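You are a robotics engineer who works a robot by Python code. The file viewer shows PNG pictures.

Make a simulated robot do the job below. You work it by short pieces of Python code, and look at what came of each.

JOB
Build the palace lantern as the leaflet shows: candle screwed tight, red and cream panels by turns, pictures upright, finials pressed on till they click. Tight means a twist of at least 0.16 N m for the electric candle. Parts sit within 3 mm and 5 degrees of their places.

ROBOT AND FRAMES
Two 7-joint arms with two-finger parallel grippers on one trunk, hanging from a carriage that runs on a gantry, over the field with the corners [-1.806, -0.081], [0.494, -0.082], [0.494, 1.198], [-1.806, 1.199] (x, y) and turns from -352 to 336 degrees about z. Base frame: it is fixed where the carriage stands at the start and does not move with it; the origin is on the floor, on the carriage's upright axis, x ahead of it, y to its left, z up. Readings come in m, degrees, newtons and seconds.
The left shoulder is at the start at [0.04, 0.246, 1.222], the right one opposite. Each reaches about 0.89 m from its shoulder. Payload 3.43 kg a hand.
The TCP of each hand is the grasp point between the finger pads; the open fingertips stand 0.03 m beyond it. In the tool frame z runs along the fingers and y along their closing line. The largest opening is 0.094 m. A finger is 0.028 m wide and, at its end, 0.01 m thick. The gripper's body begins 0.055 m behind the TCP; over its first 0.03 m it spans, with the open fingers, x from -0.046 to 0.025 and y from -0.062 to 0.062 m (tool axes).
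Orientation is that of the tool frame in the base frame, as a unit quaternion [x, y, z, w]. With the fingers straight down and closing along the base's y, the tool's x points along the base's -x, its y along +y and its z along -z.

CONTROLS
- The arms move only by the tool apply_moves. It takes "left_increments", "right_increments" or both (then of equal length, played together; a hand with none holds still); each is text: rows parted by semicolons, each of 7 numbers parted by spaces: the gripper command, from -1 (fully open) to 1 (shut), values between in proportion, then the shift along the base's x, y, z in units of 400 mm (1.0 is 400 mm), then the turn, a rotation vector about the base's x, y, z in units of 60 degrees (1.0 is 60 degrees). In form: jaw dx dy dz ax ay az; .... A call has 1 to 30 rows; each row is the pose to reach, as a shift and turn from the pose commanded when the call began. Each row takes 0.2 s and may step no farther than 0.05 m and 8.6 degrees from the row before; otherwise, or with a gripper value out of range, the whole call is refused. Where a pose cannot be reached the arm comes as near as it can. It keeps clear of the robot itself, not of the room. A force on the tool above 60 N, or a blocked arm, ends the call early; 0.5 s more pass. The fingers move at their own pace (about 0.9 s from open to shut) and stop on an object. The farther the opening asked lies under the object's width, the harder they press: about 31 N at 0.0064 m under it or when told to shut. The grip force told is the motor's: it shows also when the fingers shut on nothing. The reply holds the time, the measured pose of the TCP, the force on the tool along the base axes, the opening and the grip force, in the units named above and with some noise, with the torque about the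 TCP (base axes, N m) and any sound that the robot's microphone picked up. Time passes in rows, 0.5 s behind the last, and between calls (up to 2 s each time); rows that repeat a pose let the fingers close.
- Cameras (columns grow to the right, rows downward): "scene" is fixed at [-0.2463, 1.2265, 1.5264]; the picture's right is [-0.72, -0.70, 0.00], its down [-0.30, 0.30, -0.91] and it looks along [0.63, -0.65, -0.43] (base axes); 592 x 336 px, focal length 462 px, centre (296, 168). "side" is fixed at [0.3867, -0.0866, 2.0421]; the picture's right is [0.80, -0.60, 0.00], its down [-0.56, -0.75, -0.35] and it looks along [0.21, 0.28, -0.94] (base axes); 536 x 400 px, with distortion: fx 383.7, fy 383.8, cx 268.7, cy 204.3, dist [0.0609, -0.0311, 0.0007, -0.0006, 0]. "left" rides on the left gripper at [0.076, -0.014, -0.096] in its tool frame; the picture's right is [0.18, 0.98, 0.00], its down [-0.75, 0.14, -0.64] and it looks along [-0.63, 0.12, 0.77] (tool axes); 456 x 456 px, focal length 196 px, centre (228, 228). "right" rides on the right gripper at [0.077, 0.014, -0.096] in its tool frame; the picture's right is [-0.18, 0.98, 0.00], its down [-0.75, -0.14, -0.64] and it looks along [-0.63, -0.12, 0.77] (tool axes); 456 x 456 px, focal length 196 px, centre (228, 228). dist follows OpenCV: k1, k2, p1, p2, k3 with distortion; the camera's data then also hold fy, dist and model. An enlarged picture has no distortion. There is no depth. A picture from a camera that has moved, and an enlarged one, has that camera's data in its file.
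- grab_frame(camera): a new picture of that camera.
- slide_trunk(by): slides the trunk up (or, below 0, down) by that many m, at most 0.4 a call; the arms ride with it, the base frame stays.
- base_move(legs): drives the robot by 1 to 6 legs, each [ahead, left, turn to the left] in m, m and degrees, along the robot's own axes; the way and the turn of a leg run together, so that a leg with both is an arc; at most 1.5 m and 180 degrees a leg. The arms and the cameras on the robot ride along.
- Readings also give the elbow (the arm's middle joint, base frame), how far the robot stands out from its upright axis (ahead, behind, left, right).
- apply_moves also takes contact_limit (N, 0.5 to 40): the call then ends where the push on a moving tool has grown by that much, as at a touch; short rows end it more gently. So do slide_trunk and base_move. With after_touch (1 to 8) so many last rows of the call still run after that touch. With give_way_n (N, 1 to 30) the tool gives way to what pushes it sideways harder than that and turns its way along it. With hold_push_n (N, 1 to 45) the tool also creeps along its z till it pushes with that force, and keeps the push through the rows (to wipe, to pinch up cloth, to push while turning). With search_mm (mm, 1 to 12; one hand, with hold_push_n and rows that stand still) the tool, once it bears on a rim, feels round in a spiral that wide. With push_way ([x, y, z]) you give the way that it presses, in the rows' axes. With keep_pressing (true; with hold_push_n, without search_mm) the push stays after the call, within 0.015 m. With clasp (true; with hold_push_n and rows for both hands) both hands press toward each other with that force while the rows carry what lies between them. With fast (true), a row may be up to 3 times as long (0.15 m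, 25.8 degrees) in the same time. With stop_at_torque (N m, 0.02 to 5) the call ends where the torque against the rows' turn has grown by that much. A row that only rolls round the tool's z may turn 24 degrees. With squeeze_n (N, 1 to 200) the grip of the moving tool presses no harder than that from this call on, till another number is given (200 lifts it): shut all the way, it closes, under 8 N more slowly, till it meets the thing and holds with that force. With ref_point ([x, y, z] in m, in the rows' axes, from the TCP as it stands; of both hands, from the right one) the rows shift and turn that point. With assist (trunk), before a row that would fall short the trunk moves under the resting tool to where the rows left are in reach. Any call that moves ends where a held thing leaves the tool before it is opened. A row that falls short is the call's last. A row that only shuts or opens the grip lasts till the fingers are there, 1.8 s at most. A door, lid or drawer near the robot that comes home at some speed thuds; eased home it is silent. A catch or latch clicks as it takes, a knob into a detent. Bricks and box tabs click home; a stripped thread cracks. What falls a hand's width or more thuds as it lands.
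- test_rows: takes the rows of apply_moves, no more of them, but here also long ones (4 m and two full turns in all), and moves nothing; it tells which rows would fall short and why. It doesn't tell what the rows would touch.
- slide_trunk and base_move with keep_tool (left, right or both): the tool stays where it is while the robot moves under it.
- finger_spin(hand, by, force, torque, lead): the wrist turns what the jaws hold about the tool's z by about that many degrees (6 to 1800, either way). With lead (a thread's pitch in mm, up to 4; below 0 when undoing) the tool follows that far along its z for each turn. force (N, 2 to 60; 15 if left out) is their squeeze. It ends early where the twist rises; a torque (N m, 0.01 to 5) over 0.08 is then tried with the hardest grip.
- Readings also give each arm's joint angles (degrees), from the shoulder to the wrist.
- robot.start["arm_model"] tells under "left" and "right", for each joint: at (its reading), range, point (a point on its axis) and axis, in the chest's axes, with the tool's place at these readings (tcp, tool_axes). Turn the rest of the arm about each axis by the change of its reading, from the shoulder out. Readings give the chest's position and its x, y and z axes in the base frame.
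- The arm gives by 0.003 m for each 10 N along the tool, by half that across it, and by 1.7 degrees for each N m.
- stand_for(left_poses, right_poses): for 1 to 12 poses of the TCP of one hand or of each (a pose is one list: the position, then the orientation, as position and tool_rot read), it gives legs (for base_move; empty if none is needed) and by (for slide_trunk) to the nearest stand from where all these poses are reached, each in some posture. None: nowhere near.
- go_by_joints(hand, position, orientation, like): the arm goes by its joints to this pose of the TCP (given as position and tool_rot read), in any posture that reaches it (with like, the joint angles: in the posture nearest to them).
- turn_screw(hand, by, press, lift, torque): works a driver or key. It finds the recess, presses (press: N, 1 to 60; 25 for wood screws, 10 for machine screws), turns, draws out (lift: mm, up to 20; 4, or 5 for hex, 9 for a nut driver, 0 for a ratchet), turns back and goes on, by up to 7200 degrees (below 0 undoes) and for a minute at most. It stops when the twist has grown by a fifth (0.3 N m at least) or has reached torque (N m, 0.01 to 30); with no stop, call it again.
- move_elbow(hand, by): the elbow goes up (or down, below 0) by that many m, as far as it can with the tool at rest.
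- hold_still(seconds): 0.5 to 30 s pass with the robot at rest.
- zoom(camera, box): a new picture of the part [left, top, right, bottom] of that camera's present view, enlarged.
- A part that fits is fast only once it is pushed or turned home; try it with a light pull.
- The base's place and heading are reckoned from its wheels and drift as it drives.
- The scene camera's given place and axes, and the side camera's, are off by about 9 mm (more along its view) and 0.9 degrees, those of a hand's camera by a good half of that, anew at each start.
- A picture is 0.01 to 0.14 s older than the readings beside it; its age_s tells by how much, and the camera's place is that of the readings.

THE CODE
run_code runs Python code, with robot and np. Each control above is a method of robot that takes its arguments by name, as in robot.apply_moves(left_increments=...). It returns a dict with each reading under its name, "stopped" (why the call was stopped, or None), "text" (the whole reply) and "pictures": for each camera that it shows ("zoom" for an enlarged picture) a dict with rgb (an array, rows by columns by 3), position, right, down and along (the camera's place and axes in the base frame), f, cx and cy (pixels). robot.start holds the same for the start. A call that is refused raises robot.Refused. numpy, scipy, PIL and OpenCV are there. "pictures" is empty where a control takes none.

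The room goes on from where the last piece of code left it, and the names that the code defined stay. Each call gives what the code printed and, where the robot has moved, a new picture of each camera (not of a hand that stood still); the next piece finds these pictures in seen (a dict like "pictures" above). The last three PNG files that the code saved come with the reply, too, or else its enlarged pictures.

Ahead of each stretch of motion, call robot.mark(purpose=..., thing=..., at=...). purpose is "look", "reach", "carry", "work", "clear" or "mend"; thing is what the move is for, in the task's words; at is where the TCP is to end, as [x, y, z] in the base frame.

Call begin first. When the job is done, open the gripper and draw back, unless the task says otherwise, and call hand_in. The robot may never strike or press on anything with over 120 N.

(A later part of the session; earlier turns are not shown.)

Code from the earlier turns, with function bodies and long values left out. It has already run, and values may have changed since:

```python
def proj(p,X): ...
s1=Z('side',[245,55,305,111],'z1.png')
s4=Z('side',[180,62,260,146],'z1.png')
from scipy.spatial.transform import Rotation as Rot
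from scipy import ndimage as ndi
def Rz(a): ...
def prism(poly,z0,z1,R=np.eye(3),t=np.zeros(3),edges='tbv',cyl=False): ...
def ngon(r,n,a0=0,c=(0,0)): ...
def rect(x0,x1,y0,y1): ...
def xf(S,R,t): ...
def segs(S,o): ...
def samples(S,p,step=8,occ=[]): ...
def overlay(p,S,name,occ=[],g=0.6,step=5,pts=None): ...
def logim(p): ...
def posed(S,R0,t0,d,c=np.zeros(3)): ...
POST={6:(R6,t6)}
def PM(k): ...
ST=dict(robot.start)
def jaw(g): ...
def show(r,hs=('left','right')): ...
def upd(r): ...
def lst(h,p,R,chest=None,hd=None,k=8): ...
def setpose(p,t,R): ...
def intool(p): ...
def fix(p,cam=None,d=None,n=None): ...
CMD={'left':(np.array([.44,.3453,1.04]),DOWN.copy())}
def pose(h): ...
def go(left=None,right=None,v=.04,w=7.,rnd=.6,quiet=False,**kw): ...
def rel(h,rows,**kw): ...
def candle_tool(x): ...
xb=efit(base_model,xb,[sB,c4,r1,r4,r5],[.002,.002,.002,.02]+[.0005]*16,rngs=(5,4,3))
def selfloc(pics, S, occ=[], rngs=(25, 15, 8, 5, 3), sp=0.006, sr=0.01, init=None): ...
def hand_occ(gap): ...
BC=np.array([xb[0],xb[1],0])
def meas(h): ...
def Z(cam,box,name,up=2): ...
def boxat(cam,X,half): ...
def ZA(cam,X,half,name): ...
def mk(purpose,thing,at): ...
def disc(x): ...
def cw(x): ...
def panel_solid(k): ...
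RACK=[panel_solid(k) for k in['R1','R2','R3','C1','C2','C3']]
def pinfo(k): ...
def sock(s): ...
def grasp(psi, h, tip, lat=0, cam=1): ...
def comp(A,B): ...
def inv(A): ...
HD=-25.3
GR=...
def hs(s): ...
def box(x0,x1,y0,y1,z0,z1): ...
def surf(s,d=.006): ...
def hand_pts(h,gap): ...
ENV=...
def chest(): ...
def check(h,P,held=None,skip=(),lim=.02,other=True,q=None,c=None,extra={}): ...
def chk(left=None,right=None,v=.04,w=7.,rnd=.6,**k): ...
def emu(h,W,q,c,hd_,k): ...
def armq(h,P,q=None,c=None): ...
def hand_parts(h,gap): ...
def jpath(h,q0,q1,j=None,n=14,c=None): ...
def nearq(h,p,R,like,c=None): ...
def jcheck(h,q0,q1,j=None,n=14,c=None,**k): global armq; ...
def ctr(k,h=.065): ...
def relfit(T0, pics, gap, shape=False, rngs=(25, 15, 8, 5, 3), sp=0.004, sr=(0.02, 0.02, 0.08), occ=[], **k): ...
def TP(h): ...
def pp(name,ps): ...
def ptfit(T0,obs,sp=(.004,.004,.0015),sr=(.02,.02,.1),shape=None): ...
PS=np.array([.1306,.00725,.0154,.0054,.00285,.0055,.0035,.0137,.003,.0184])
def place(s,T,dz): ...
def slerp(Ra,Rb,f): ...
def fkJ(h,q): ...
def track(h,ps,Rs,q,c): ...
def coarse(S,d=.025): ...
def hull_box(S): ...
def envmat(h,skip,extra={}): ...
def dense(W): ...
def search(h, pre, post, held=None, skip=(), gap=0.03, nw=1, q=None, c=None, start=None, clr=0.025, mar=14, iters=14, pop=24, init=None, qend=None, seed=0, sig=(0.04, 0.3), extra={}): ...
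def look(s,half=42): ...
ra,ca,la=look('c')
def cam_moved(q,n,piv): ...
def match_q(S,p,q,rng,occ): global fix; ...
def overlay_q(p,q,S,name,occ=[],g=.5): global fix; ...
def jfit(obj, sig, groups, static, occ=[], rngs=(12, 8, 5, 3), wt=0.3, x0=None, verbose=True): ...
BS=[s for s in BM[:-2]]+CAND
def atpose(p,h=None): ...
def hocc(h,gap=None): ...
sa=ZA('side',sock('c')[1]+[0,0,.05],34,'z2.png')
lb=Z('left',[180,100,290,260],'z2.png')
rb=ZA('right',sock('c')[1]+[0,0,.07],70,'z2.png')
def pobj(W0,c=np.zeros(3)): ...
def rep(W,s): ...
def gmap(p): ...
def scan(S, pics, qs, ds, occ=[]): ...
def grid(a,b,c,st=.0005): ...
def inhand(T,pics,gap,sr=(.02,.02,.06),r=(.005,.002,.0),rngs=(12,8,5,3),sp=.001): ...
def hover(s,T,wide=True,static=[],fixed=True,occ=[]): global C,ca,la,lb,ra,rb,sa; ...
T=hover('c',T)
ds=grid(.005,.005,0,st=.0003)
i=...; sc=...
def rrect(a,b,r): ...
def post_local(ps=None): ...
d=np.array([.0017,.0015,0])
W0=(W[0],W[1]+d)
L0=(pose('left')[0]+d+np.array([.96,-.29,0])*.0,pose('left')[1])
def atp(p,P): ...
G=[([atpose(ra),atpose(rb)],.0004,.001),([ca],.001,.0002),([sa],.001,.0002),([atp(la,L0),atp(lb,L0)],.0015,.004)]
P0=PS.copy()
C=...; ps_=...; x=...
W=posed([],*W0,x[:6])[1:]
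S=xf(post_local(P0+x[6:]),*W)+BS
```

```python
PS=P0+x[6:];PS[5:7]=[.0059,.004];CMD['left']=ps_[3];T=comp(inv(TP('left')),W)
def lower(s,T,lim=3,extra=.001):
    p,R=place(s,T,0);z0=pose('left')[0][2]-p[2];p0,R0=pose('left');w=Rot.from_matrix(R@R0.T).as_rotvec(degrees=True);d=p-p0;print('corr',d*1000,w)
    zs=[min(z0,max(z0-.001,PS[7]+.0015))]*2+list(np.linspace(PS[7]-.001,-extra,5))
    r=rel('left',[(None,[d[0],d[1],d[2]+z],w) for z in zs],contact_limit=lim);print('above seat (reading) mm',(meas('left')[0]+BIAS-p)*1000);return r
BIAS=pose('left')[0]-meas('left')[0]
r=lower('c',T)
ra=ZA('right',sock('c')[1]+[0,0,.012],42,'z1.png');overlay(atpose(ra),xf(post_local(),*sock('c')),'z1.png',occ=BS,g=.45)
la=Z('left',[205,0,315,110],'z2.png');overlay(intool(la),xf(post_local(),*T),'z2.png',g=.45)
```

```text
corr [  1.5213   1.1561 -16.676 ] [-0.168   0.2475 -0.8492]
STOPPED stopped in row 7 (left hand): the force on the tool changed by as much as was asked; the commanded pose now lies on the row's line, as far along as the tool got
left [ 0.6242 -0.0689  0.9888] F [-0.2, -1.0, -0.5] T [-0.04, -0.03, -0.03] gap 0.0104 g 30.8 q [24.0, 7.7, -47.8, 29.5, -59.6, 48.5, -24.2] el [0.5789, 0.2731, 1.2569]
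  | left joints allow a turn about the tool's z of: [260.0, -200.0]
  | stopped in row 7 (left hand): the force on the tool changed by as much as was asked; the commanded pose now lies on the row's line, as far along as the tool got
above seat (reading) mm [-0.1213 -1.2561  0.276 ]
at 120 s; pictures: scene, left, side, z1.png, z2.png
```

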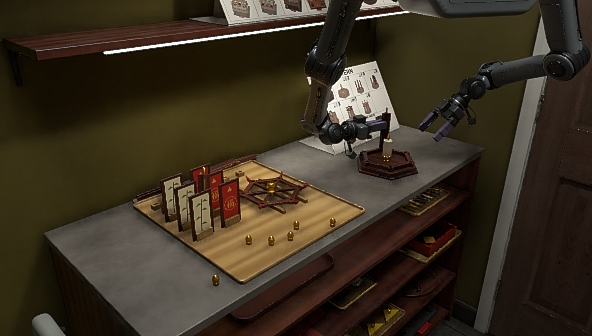

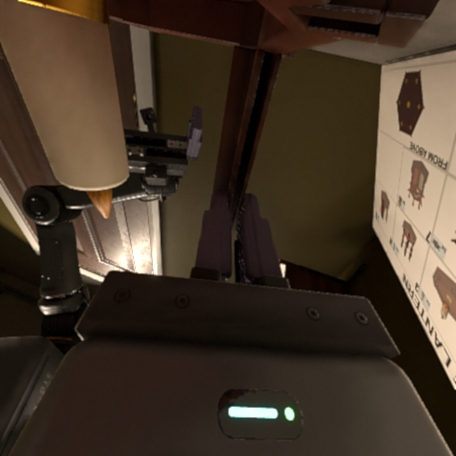

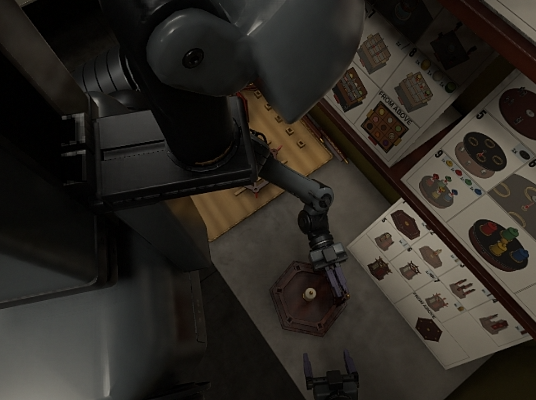

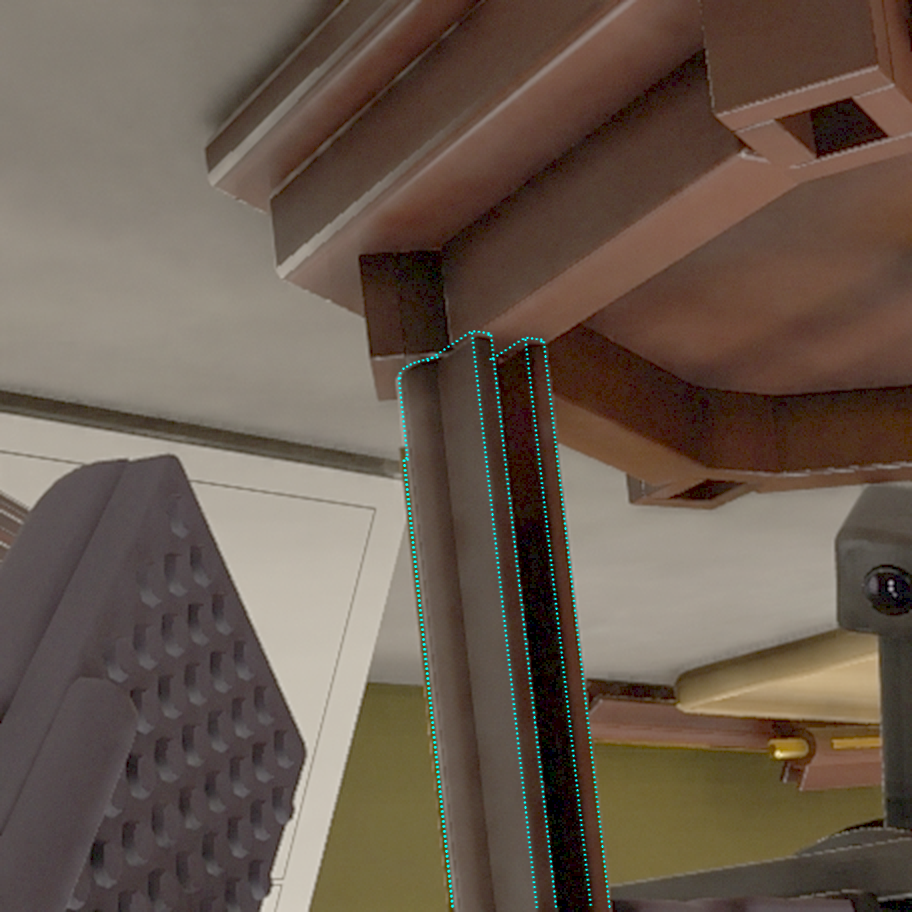

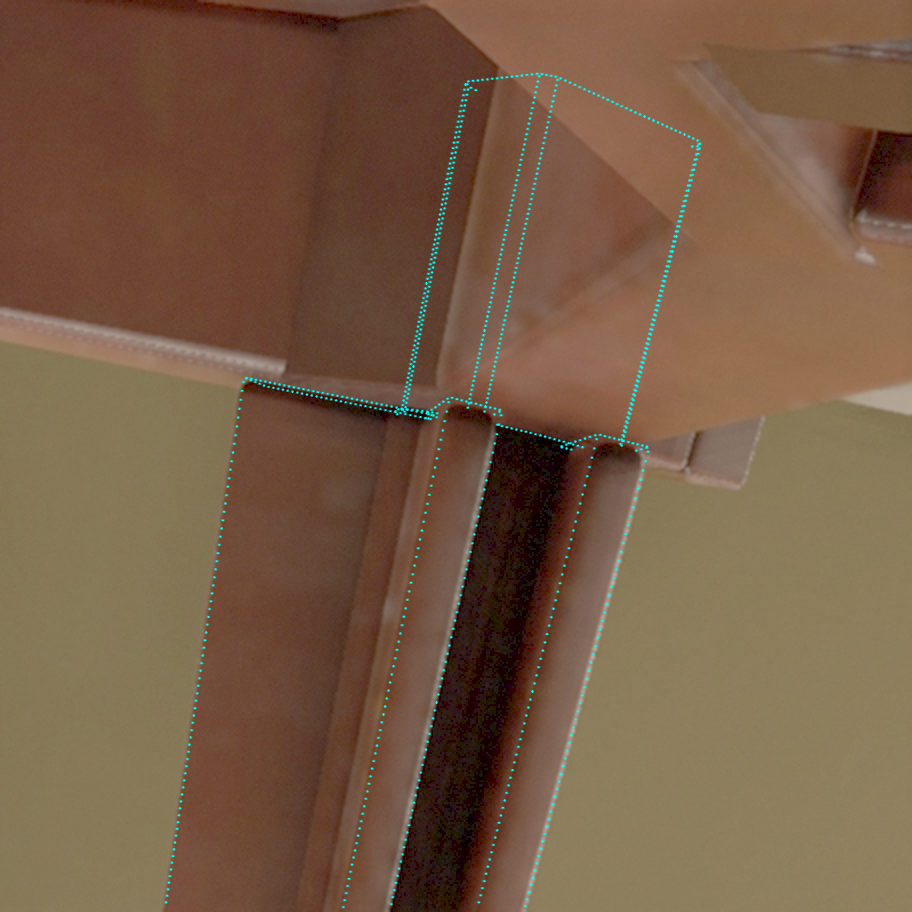

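```python
mk('work','post 1 (press home, light pull)',place('c',T,0)[0])
r=rel('left',[(None,)]*6,hold_push_n=10,push_way=[0,0,-1])
z0=meas('left')[0][2]
r=rel('left',[(None,[0,0,.0015]),(None,[0,0,.003]),(None,[0,0,.003]),(None,[0,0,.003])])
ra=ZA('right',sock('c')[1]+[0,0,.012],42,'z1.png');overlay(atpose(ra),xf(post_local(),*sock('c')),'z1.png',occ=BS,g=.45)
```

```text
left [ 0.6246 -0.0689  0.9886] F [-0.9, 0.7, 7.5] T [-0.16, 0.04, 0.01] gap 0.0104 g 31.1 q [24.4, 7.5, -48.9, 28.6, -59.3, 49.7, -23.8] el [0.5812, 0.2706, 1.2633]
  | left joints allow a turn about the tool's z of: [260.0, -200.0]
left [ 0.6238 -0.0689  0.989 ] F [0.3, -1.2, -0.1] T [-0.05, -0.11, 0.02] gap 0.0104 g 31.5 q [23.4, 7.9, -46.7, 30.3, -60.0, 47.2, -24.3] el [0.574, 0.2785, 1.2557]
  | left joints allow a turn about the tool's z of: [260.0, -200.0]
at 122 s; pictures: scene, left, side, z1.png
```

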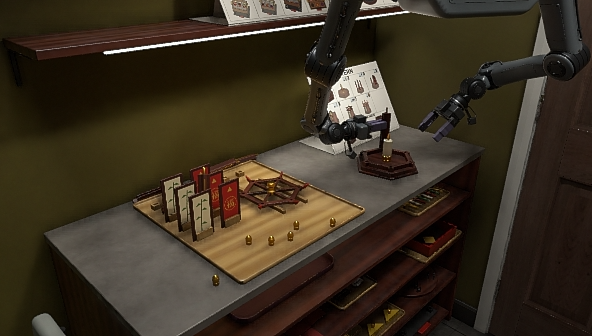

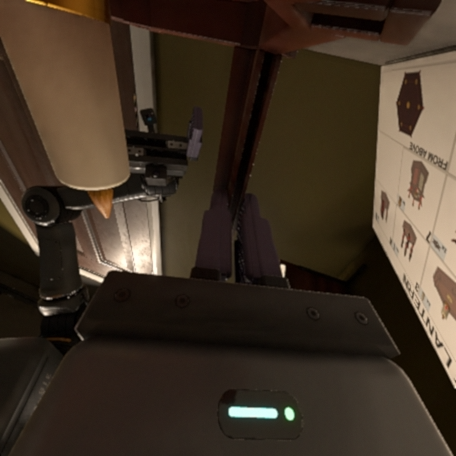

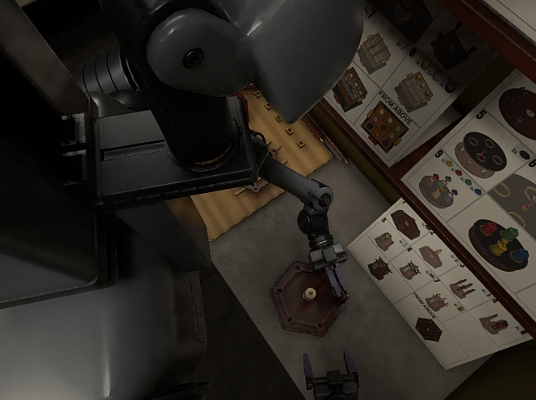

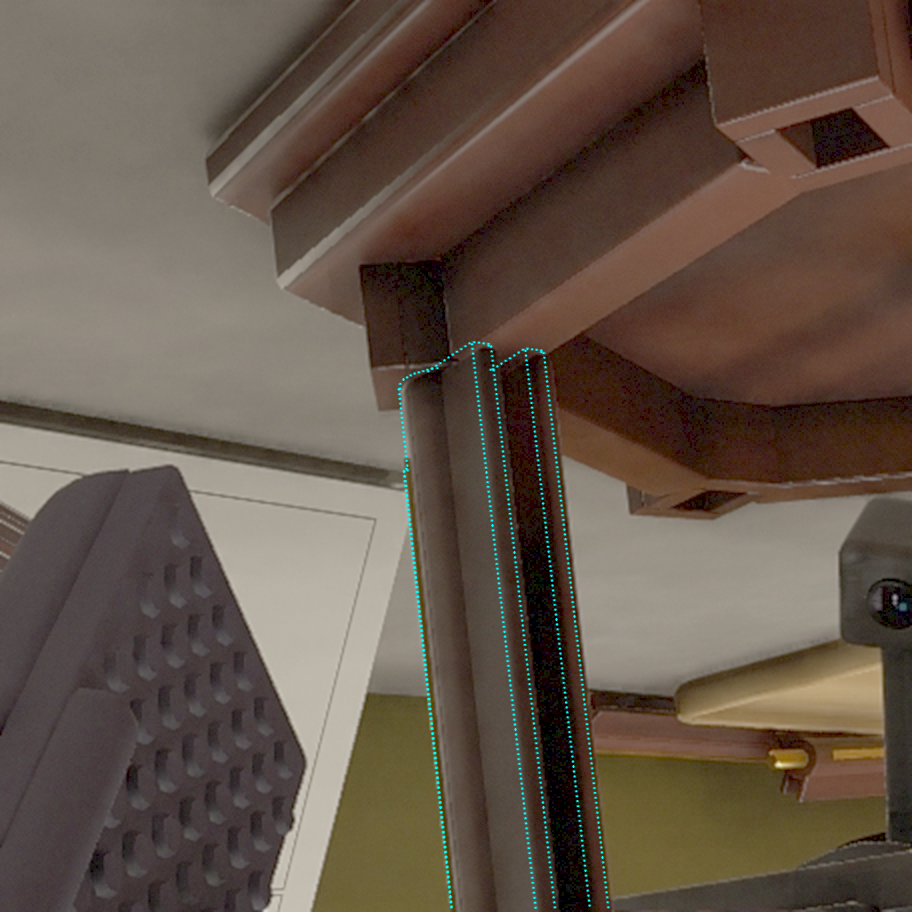

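```python
r=rel('left',[(None,[0,0,.0015]),(None,[0,0,.0025]),(None,[0,0,.0025]),(None,[0,0,.0025])])
ra=ZA('right',sock('c')[1]+[0,0,.012],42,'z1.png');overlay(atpose(ra),xf(post_local(),*sock('c'))+BS,'z1.png',g=.45)
```

```text
left [ 0.6239 -0.0684  0.9911] F [-0.5, -1.0, -1.2] T [-0.03, -0.1, 0.0] gap 0.0104 g 31.2 q [23.0, 8.1, -45.6, 31.2, -60.5, 46.1, -24.4] el [0.5741, 0.2777, 1.2545]
  | left joints allow a turn about the tool's z of: [260.0, -200.0]
at 123 s; pictures: scene, left, side, z1.png
```

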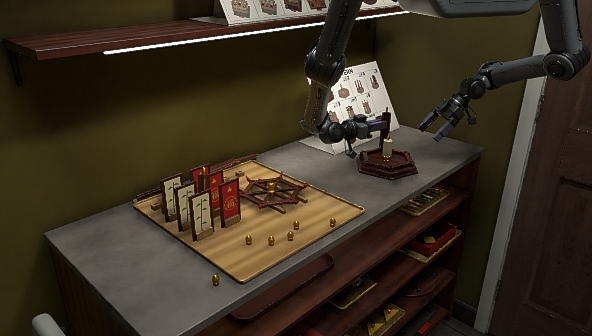

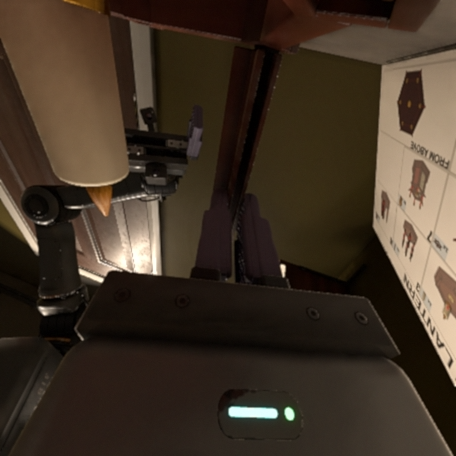

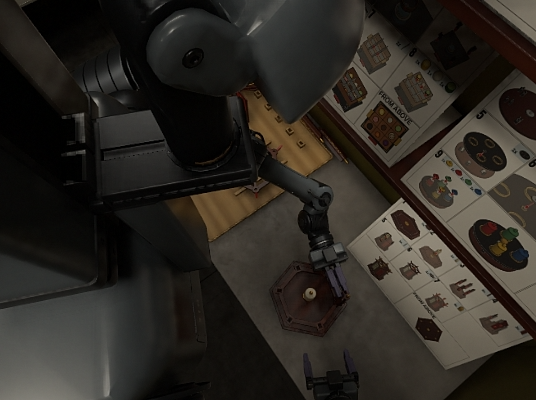

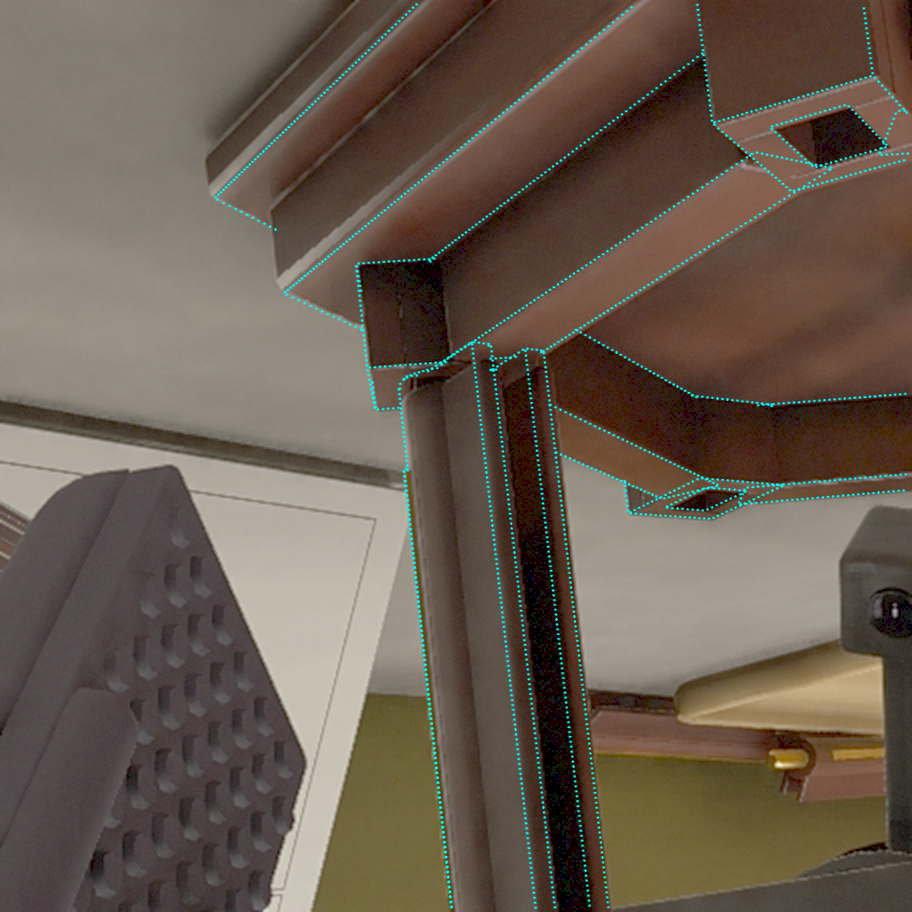

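```python
mk('work','post 1 (press home)',place('c',T,0)[0])
r=rel('left',[(None,[0,0,-.002])]*8,hold_push_n=18,push_way=[0,0,-1])
ra=ZA('right',sock('c')[1]+[0,0,.012],42,'z1.png');overlay(atpose(ra),xf(post_local(),*sock('c'))+BS,'z1.png',g=.45)
```

```text
left [ 0.6248 -0.069   0.9877] F [-2.0, 4.3, 19.1] T [-0.3, 0.28, -0.1] gap 0.0104 g 31.3 q [25.9, 6.7, -52.6, 26.1, -57.8, 53.7, -22.5] el [0.5814, 0.2656, 1.2645]
  | left joints allow a turn about the tool's z of: [250.0, -200.0]
at 125 s; pictures: scene, left, side, z1.png
```

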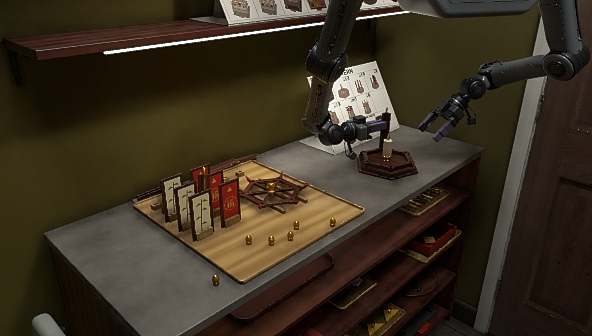

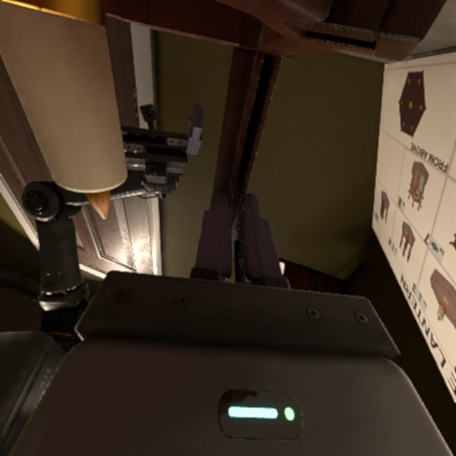

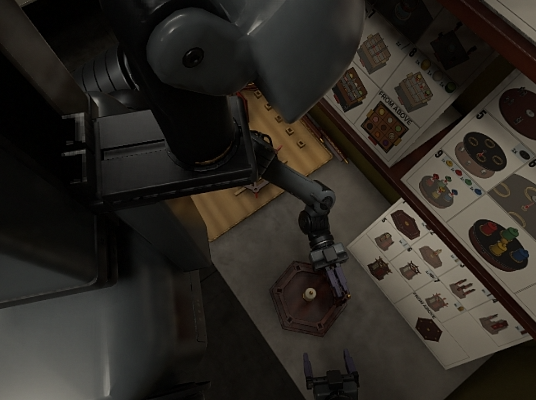

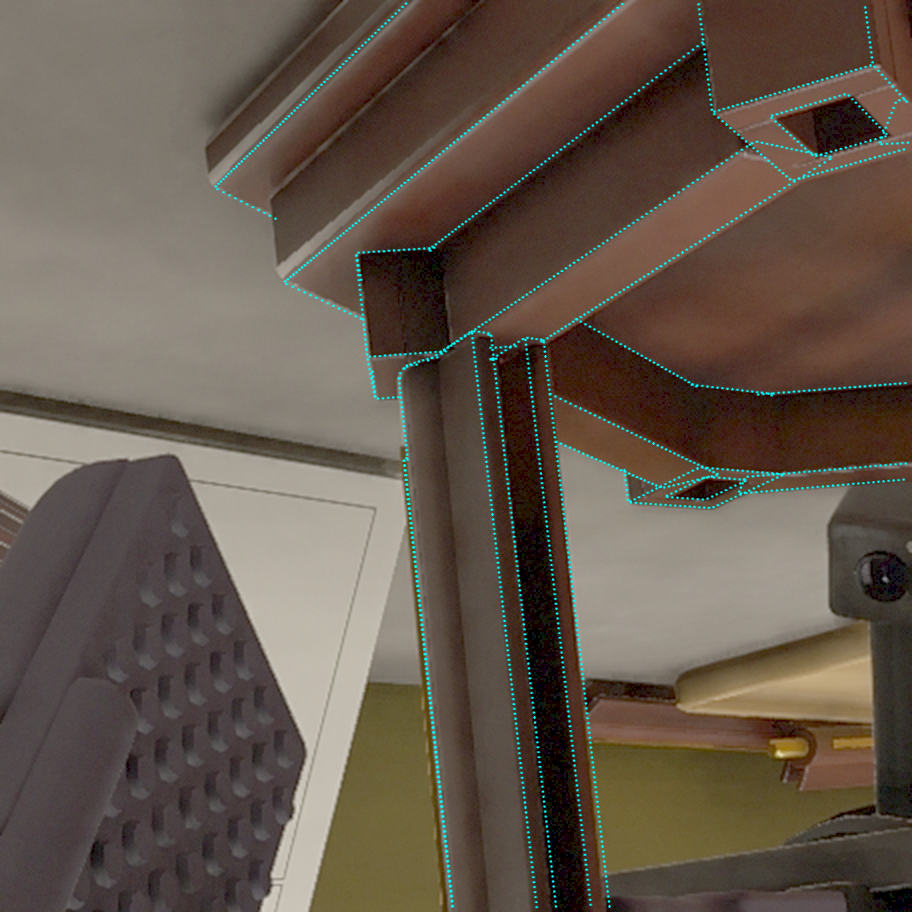

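```python
CMD['left']=place('c',T,0)
mk('clear','post 1',pose('left')[0]-pose('left')[1][:,2]*.03+[0,0,.03])
CMD['left']=(CMD['left'][0]-[0,0,.0058],CMD['left'][1]);b=-pose('left')[1][:,2]
r=rel('left',[(None,[0,0,.0052]),(jaw(.024),[0,0,.0052]),(None,[0,0,.0052]),(None,[0,0,.0052]),(None,b*.006+[0,0,.006]),(None,b*.018+[0,0,.012]),(jaw(.036),b*.035+[0,0,.03])])
ENV['Sc']=xf(post_local(),*sock('c'))
GR[2]=grasp(54,.085,-.0045,lat=.0047,cam=-1);Rg,tg=comp(POST[2],GR[2])
mk('reach','post lying across the tray',tg)
r=upd(robot.slide_trunk(by=-0.08,keep_tool='both'));show(r);print(r['chest position'],pose('left')[0]-meas('left')[0],pose('right')[0]-meas('right')[0])
ra=ZA('right',sock('c')[1]+[0,0,.06],70,'z1.png');overlay(atpose(ra),ENV['Sc']+BS,'z1.png',g=.45)
```

```text
left [ 0.6354 -0.0343  1.0118] F [0.0, 0.3, 0.3] T [0.01, 0.01, 0.0] gap 0.0363 g 0.1 q [16.5, 13.8, -34.8, 44.3, -66.1, 37.3, -23.8] el [0.5599, 0.3294, 1.2489]
  | left joints allow a turn about the tool's z of: [270.0, -210.0]
left [ 0.635  -0.0342  1.012 ] F [0.7, 0.1, -0.1] T [0.01, 0.0, 0.0] gap 0.0363 g 0.0 q [4.5, 16.0, -20.1, 72.8, -67.2, 22.4, -9.9] el [0.5139, 0.3727, 1.158]
right [ 0.4779 -0.2003  0.9816] F [-0.6, 0.2, 1.3] T [-0.01, 0.0, 0.0] gap 0.0917 g 0.0 q [-11.9, 32.4, -2.1, 102.4, -78.2, -14.7, 5.0] el [0.1136, -0.2725, 1.1952]
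[0.2846, 0.1149, 1.4834] [ 0.0022  0.001  -0.001 ] [ 0.0027 -0.0004 -0.0014]
at 129 s; pictures: scene, left, side, z1.png
```

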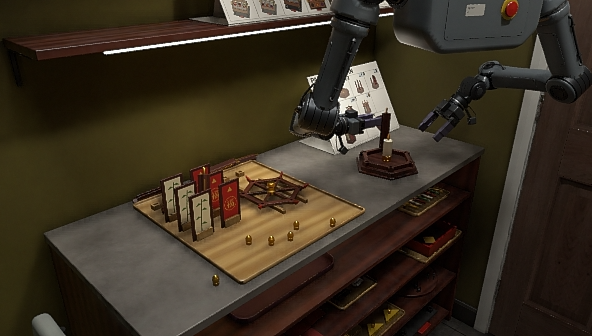

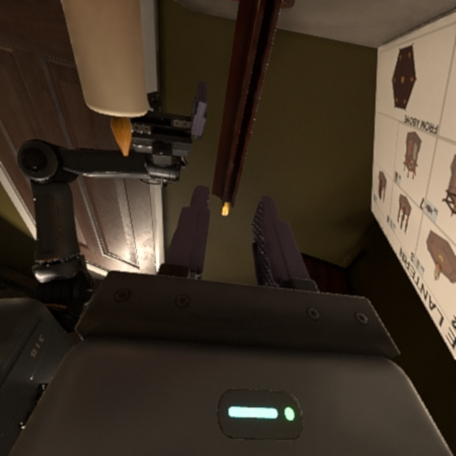

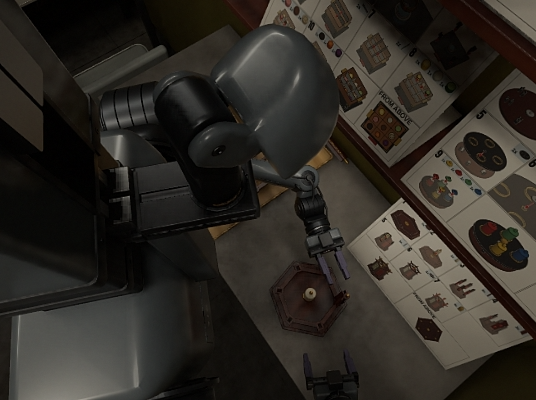

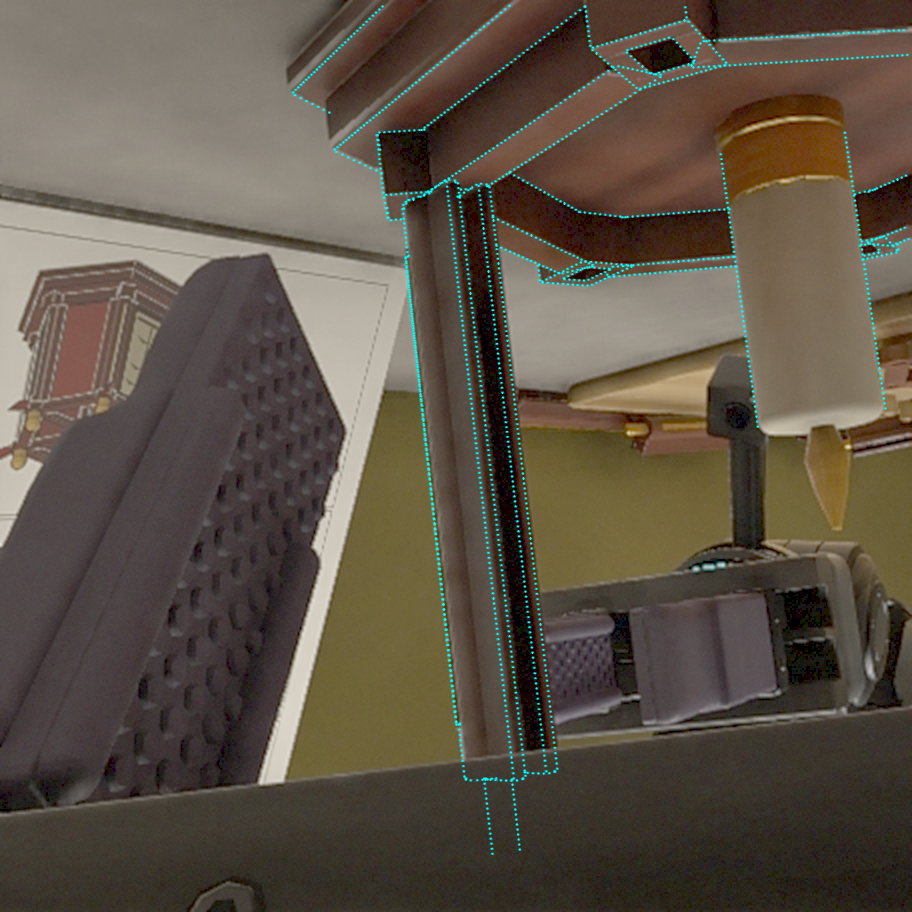

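```python
for k in(2,3,4,5):ENV['P%d'%k]=PM(k)
ENV['P1']=[hull_box(PM(1))]
pre=tg-Rg[:,2]*.04;print(pre,Rg);lst('left',pre,Rg,chest(),HD)
WL=search('left',[],[(pre+[0,0,.03],Rg),(pre,Rg)],gap=.036,nw=2,iters=20,pop=30,sig=(.05,.4),clr=.03)
for p,R in WL:print(p.round(3),R[:,2].round(2),R[:,0].round(2))
A=chk(left=WL+[(tg,Rg)],lim=.03)
```

```text
[0.8699 0.6441 0.9523] [[-0.8419  0.5384 -0.0377]
 [ 0.5375  0.83   -0.1492]
 [-0.0491 -0.1458 -0.9881]]
   2 [  69.   67. -145.   46.  -15.   43.   93.] [0.67 0.54 1.41]
   36 [  54.   67. -110.   38.  -41.   38.   69.] [0.66 0.54 1.38]
   18 [ 45.  60. -87.  20. -58.  33.  48.] [0.67 0.52 1.35]
   29 [  25.   30.   59.   42.   32.  -86. -102.] [0.63 0.44 1.24]
   27 [ 22.  29.  60.  45.  19. -88. -90.] [0.62 0.44 1.23]
   26 [ 20.  29.  62.  47.   2. -89. -75.] [0.61 0.45 1.22]
   29 [ 18.  34.  64.  41. -34. -86. -42.] [0.6  0.48 1.24]
   2 [  45.   47.   79.    4.   59.  -50. -135.] [0.68 0.5  1.34]
Traceback (most recent call last):
  File "code70", line 5, in <module>
    WL=search('left',[],[(pre+[0,0,.03],Rg),(pre,Rg)],gap=.036,nw=2,iters=20,pop=30,sig=(.05,.4),clr=.03)
  File "code59", line 52, in search
    a=(pre or[start])[-1];b=post[0];X=coarse(sum(hand_parts(h,gap).values(),[])+([hull_box(held)] if held else[]));N,D,ns=envmat(h,skip,extra)
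                                                                                                                          ~~~~~~^^^^^^^^^^^^^^
  File "code59", line 40, in envmat
    for i,s in enumerate(S):n,d=hs(s);N[i,:len(d)]=n;D[i,:len(d)]=d
                                      ~^^^^^^^^^^^
ValueError: could not broadcast input array from shape (18,3) into shape (10,3)
at 129 s; pictures: none, as the robot has not moved
```

```python
def envmat(h,skip,extra={}):
    S=[]
    for k,L in {**ENV,**extra}.items():
        if k in skip:continue
        if k=='base':L=[prism(ngon(.115,6,xb[3],BC[:2]),.86,.898)]
        elif (k[0] in'PS' and len(L)>1) or k=='holders' or max(len(s['B']) for s in L)>8:L=[hull_box(L)]
        S+=L
    o='right' if h=='left' else 'left';t,R=pose(o);g=ST[o+'_finger_gap']/2+.015
    if 'other' not in skip:S+=xf([box(-.016,.016,-g,g,-.055,.03),box(-.047,.1,-.06,.06,-.25,-.055)],R,t)
    N=np.zeros((len(S),10,3),np.float32);D=np.full((len(S),10),1e3,np.float32)
    for i,s in enumerate(S):n,d=hs(s);N[i,:len(d)]=n;D[i,:len(d)]=d
    return N.reshape(-1,3).T.copy(),D.ravel(),len(S)
WL=search('left',[],[(pre+[0,0,.03],Rg),(pre,Rg)],gap=.036,nw=2,iters=20,pop=30,sig=(.05,.4),clr=.03)
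for p,R in WL:print(p.round(3),R[:,2].round(2),R[:,0].round(2))
A=chk(left=WL+[(tg,Rg)],lim=.03)
for a in A['left'][::2]:print(a[0].round(),a[2][3].round(2))
```

```text
cost 40.0 rows 29 len 0.75 clear 24 arm 29 margin 15 err 0.007 [ 17.  40.  60.  33. -48. -80. -28.]
[0.754 0.249 1.023] [ 0.85 -0.34 -0.39] [-0.24  0.41 -0.88]
[0.814 0.459 1.006] [ 0.71  0.38 -0.6 ] [-0.7   0.25 -0.67]
[0.87  0.644 0.982] [-0.04 -0.15 -0.99] [-0.84  0.54 -0.05]
[0.87  0.644 0.952] [-0.04 -0.15 -0.99] [-0.84  0.54 -0.05]
left n 32 ik err 0.0002 min margin 15 q end [ 19.  41.  53.  23. -38. -71. -35.] el [0.62 0.5  1.27]
   clear: fing-P2 4.7@31, fing-holders 6.1@31, fing-rim 11.9@31, fing-tray 15.1@31, cam-C3 17.9@31, fing-table 18.4@31, wrist-wall 20.2@29, fing-P3 21.1@30, body-wall 23.7@29
[  2.  17. -18.  75. -66.  21.  -9.] [0.5  0.38 1.16]
[ -9.  18. -10.  87. -59.  15.  -4.] [0.45 0.42 1.16]
[-19.  16.  -2.  98. -50.   9.  -1.] [0.39 0.44 1.17]
[-28.  13.   5. 105. -42.   4.  -1.] [0.35 0.45 1.18]
[-34.   9.   9. 111. -33.  -2.  -3.] [0.31 0.44 1.19]
[-37.   3.  12. 114. -24.  -7.  -6.] [0.27 0.42 1.2 ]
[-38.  -2.  14. 116. -14. -11. -11.] [0.26 0.4  1.2 ]
[-37.  -6.  18. 117.  -6. -18. -14.] [0.25 0.38 1.19]
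[-32.  -8.  22. 117.   3. -26. -17.] [0.27 0.36 1.18]
[-26.  -8.  25. 113.  15. -34. -23.] [0.3  0.35 1.17]
[-21.  -3.  31. 110.  12. -45. -22.] [0.34 0.37 1.16]
[-14.   2.  47. 105. -21. -59. -10.] [0.38 0.38 1.15]
[  0.   8.  64.  91. -51. -71.  -7.] [0.47 0.38 1.15]
[ 11.  19.  72.  72. -63. -84. -11.] [0.55 0.42 1.18]
[ 17.  35.  67.  45. -58. -87. -20.] [0.6  0.48 1.24]
[ 18.  41.  55.  27. -42. -74. -32.] [0.61 0.5  1.26]
at 129 s; pictures: none, as the robot has not moved
```

```python
mk('reach','post lying across the tray',tg)
go(left=WL)
la=Z('left',[205,0,315,110],'z1.png');lb=Z('left',[180,100,290,240],'z2.png')
T0=comp(inv(TP('left')),POST[2]);T1=inhand(T0,[la,lb],.036,r=(.005,.004,0),sr=(.02,.02,.06))
W=comp(TP('left'),T1);print((W[1]-POST[2][1])*1000,Rot.from_matrix(POST[2][0].T@W[0]).as_rotvec(degrees=True))
for p,n in((la,'z1.png'),(lb,'z2.png')):overlay(intool(p),xf(post_local(),*T1),n,occ=hand_occ(.036),g=.5)
lw=Z('left',[0,0,456,300],'z3.png');overlay(atpose(lw),ENV['holders']+PM(3),'z3.png',g=.6)
```

```text
left [0.8699 0.6433 0.953 ] F [1.0, -0.4, -0.6] T [0.01, 0.02, 0.02] gap 0.0363 g 0.0 q [17.2, 38.2, 61.9, 35.9, -47.3, -81.9, -29.0] el [0.6037, 0.4938, 1.2471]
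  | left joints allow a turn about the tool's z of: [160.0, -310.0]
  left err mm [-1.7  0.8  1.2] deg [-0.08 -0.32  0.17]
left/o n499 m1.7 left/o n770 m1.2
  sd [0.0241 0.0419 0.1914 2.6251 1.5991 4.115 ]
[ 3.5265  1.8992 -3.417 ] [-0.7999 -0.3186  5.5865]
at 136 s; pictures: scene, left, side, z1.png, z2.png, z3.png
```

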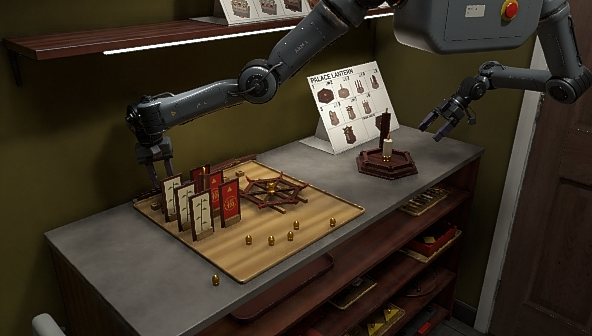

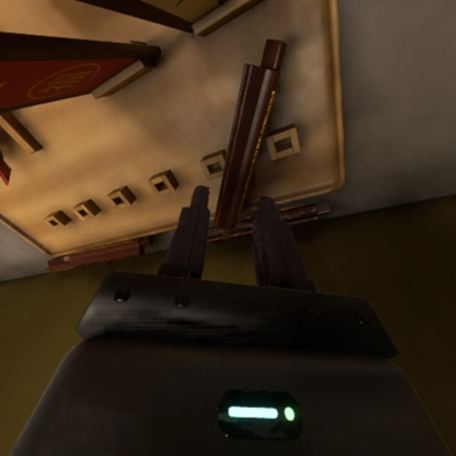

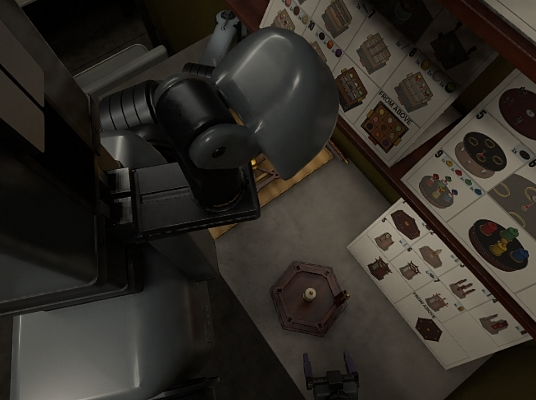

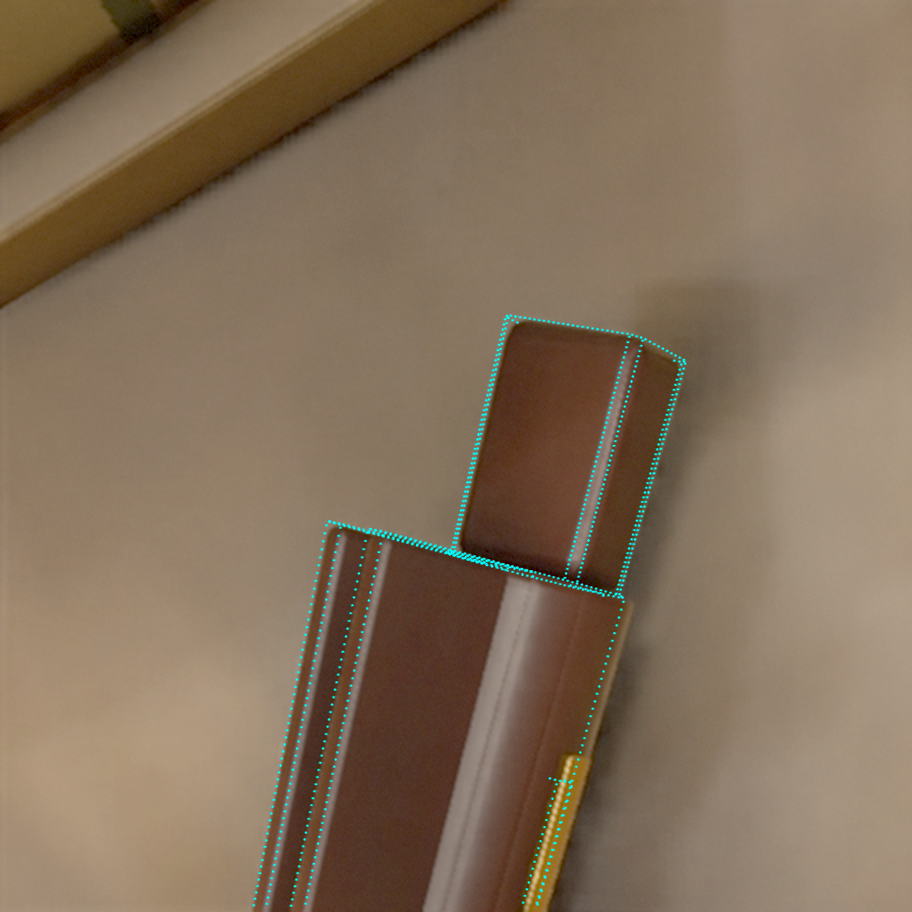

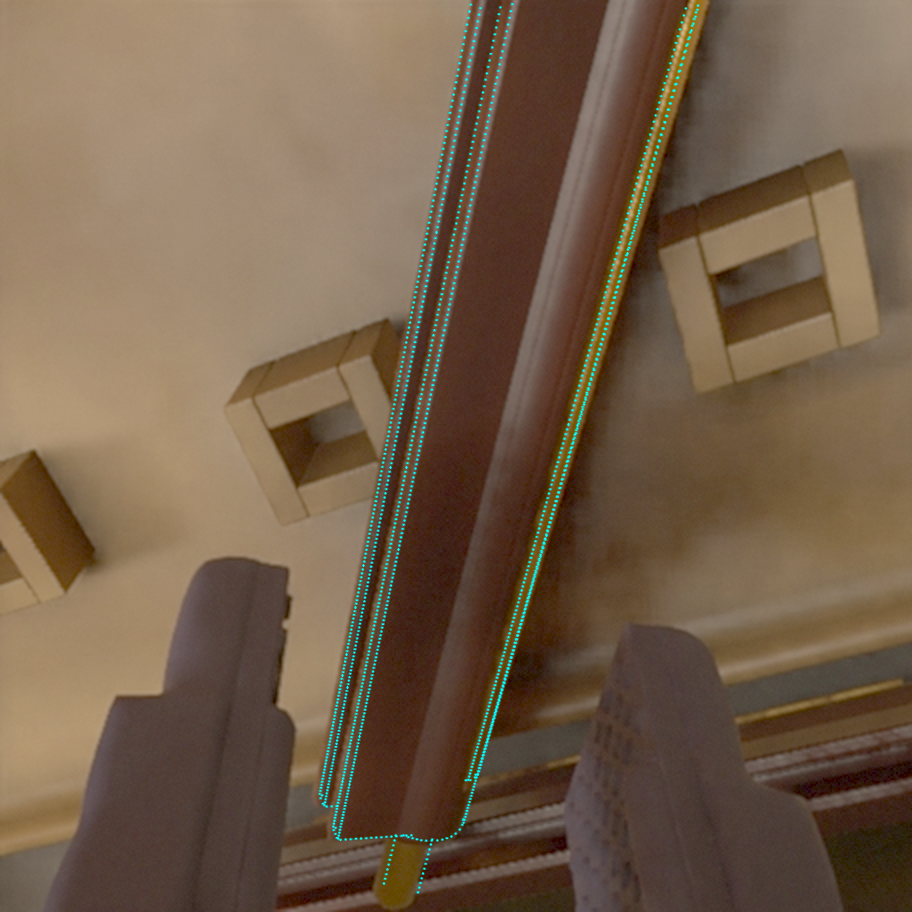

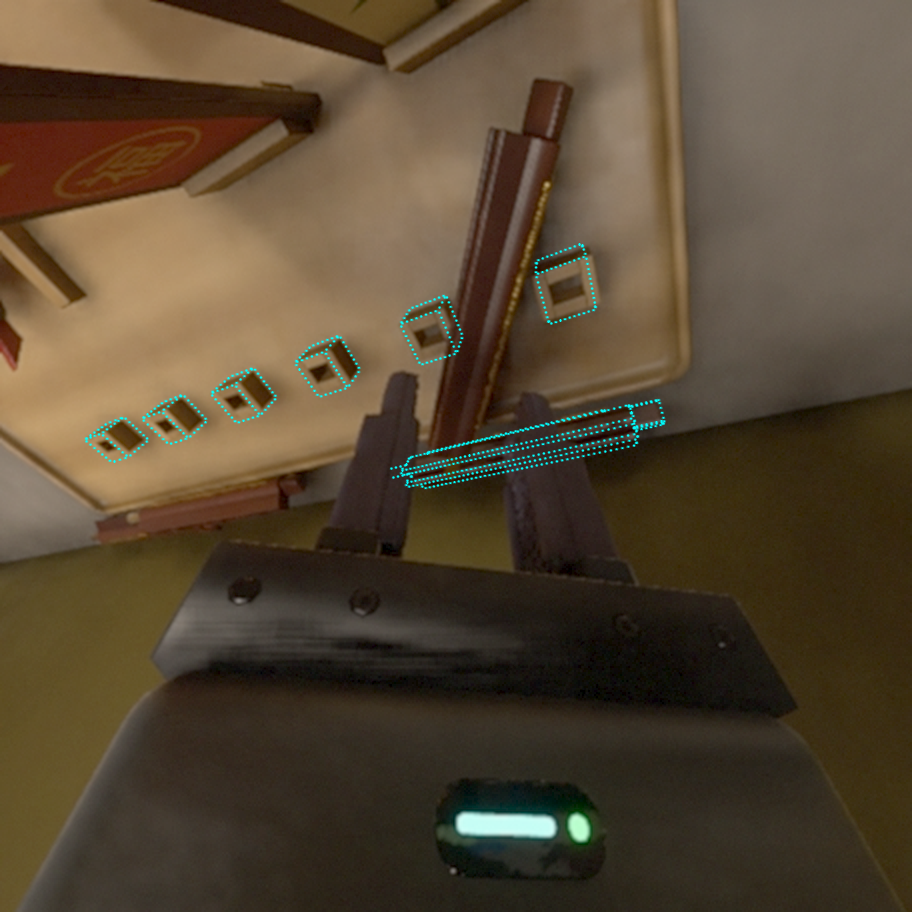

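```python
def post_local(ps=None):
    L,rc,fl,fo,fi,tr,tt,tl,rp,lp=PS if ps is None else ps
    S=[prism(ngon(rc,16),0,L,edges='tbv',cyl=True),prism(rrect(tr,tt,.0012),-tl,0,edges='bv'),prism(ngon(rp,12),L,L+lp-.001,edges='v',cyl=True)]
    for a in(120,-120):
        for y0,y1 in((fi,fo),(-fo,-fi)):S.append(prism(rect(.003,fl,y0,y1),0,L,Rz(np.radians(a))))
    S.append(prism(rect(rc-.001,rc+.0006,-.0015,.0015),.0103,L-.0103))
    return S
for dr in(0,-4,-7):
    W0=(W[0]@Rz(np.radians(dr)),W[1]+[0,0,.002]);L0=(pose('left')[0]+[0,0,0],pose('left')[1])
    W0=comp(TP('left'),inhand(comp(inv(TP('left')),W0),[la,lb],.036,r=(.002,.002,0),sr=(.01,.01,.0),sp=.0003,rngs=(6,3)))
    d=POST[2][1]-W0[1];d[2]*=.5;W0=(W0[0],W0[1]+d);L0=(L0[0]+d,L0[1])
    x,C,ps_=jfit(lambda x:posed(post_local(PS+np.r_[0,x[6],[0]*8]),*W0,x[:6],np.array([0,0,.065]))[0],[.001]*3+[.01,.01,.05,.0004],[([s1,s4],.0003,.0001),([atp(la,L0),atp(lb,L0)],.0015,.004)],[],RACK+hocc('left')[:2],rngs=(8,6,4,3))
    W2=posed([],*W0,x[:6],np.array([0,0,.065]))[1:];print(dr,x[6],(W2[1]-POST[2][1])*1000,Rot.from_matrix(POST[2][0].T@W2[0]).as_rotvec(degrees=True),'tool',(ps_[1][0]-pose('left')[0])*1000)
    if dr==-4:keep=(W2,ps_[1],C,x)
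W2,Lt,C,x=keep;S=xf(post_local(PS+np.r_[0,x[6],[0]*8]),*W2)
overlay_q(la,C[1][0],S,'z1.png');overlay_q(lb,C[1][1],S,'z2.png');overlay_q(s1,C[0][0],S,'z3.png')
```

```text
left/o n485 m1.5 left/o n813 m1.5
  sd [0.026  0.0289 0.1608 2.5419 1.7341 0.    ]
side/o n448 m1.2 side/o n341 m1.2 left/o n494 m1.4 left/o n809 m1.1
  sd [0.4225 0.4886 0.6832 4.008  1.2637 3.7552 0.0465]
0 0.0006945505833057191 [ 1.0918  0.4406 -1.3764] [-1.3675 -0.4417  6.2368] tool [-2.5119 -1.6168  2.6923]
left/o n499 m2.1 left/o n639 m1.3
  sd [0.0253 0.0327 0.1681 2.7793 1.5672 0.    ]
side/o n414 m0.5 side/o n314 m0.7 left/o n496 m1.0 left/o n817 m0.8
  sd [0.4233 0.4899 0.6843 3.9414 1.2426 4.067  0.0417]
-4 0.0004936918783238643 [ 0.7854 -0.1261 -1.4309] [-1.1793 -0.2765  2.7229] tool [-2.7987 -1.5944  2.6462]
left/o n408 m1.2 left/o n681 m0.9
  sd [0.0266 0.0312 0.1721 3.0304 1.5632 0.    ]
side/o n416 m0.5 side/o n314 m0.6 left/o n476 m1.2 left/o n714 m0.6
  sd [0.4239 0.4902 0.6847 3.9627 1.2607 4.202  0.0432]
-7 0.0004446378345127587 [ 0.7161 -0.2011 -1.5133] [-1.4244 -0.2706  2.3081] tool [-2.827  -1.8105  1.9926]
at 136 s; pictures: z1.png, z2.png, z3.png
```

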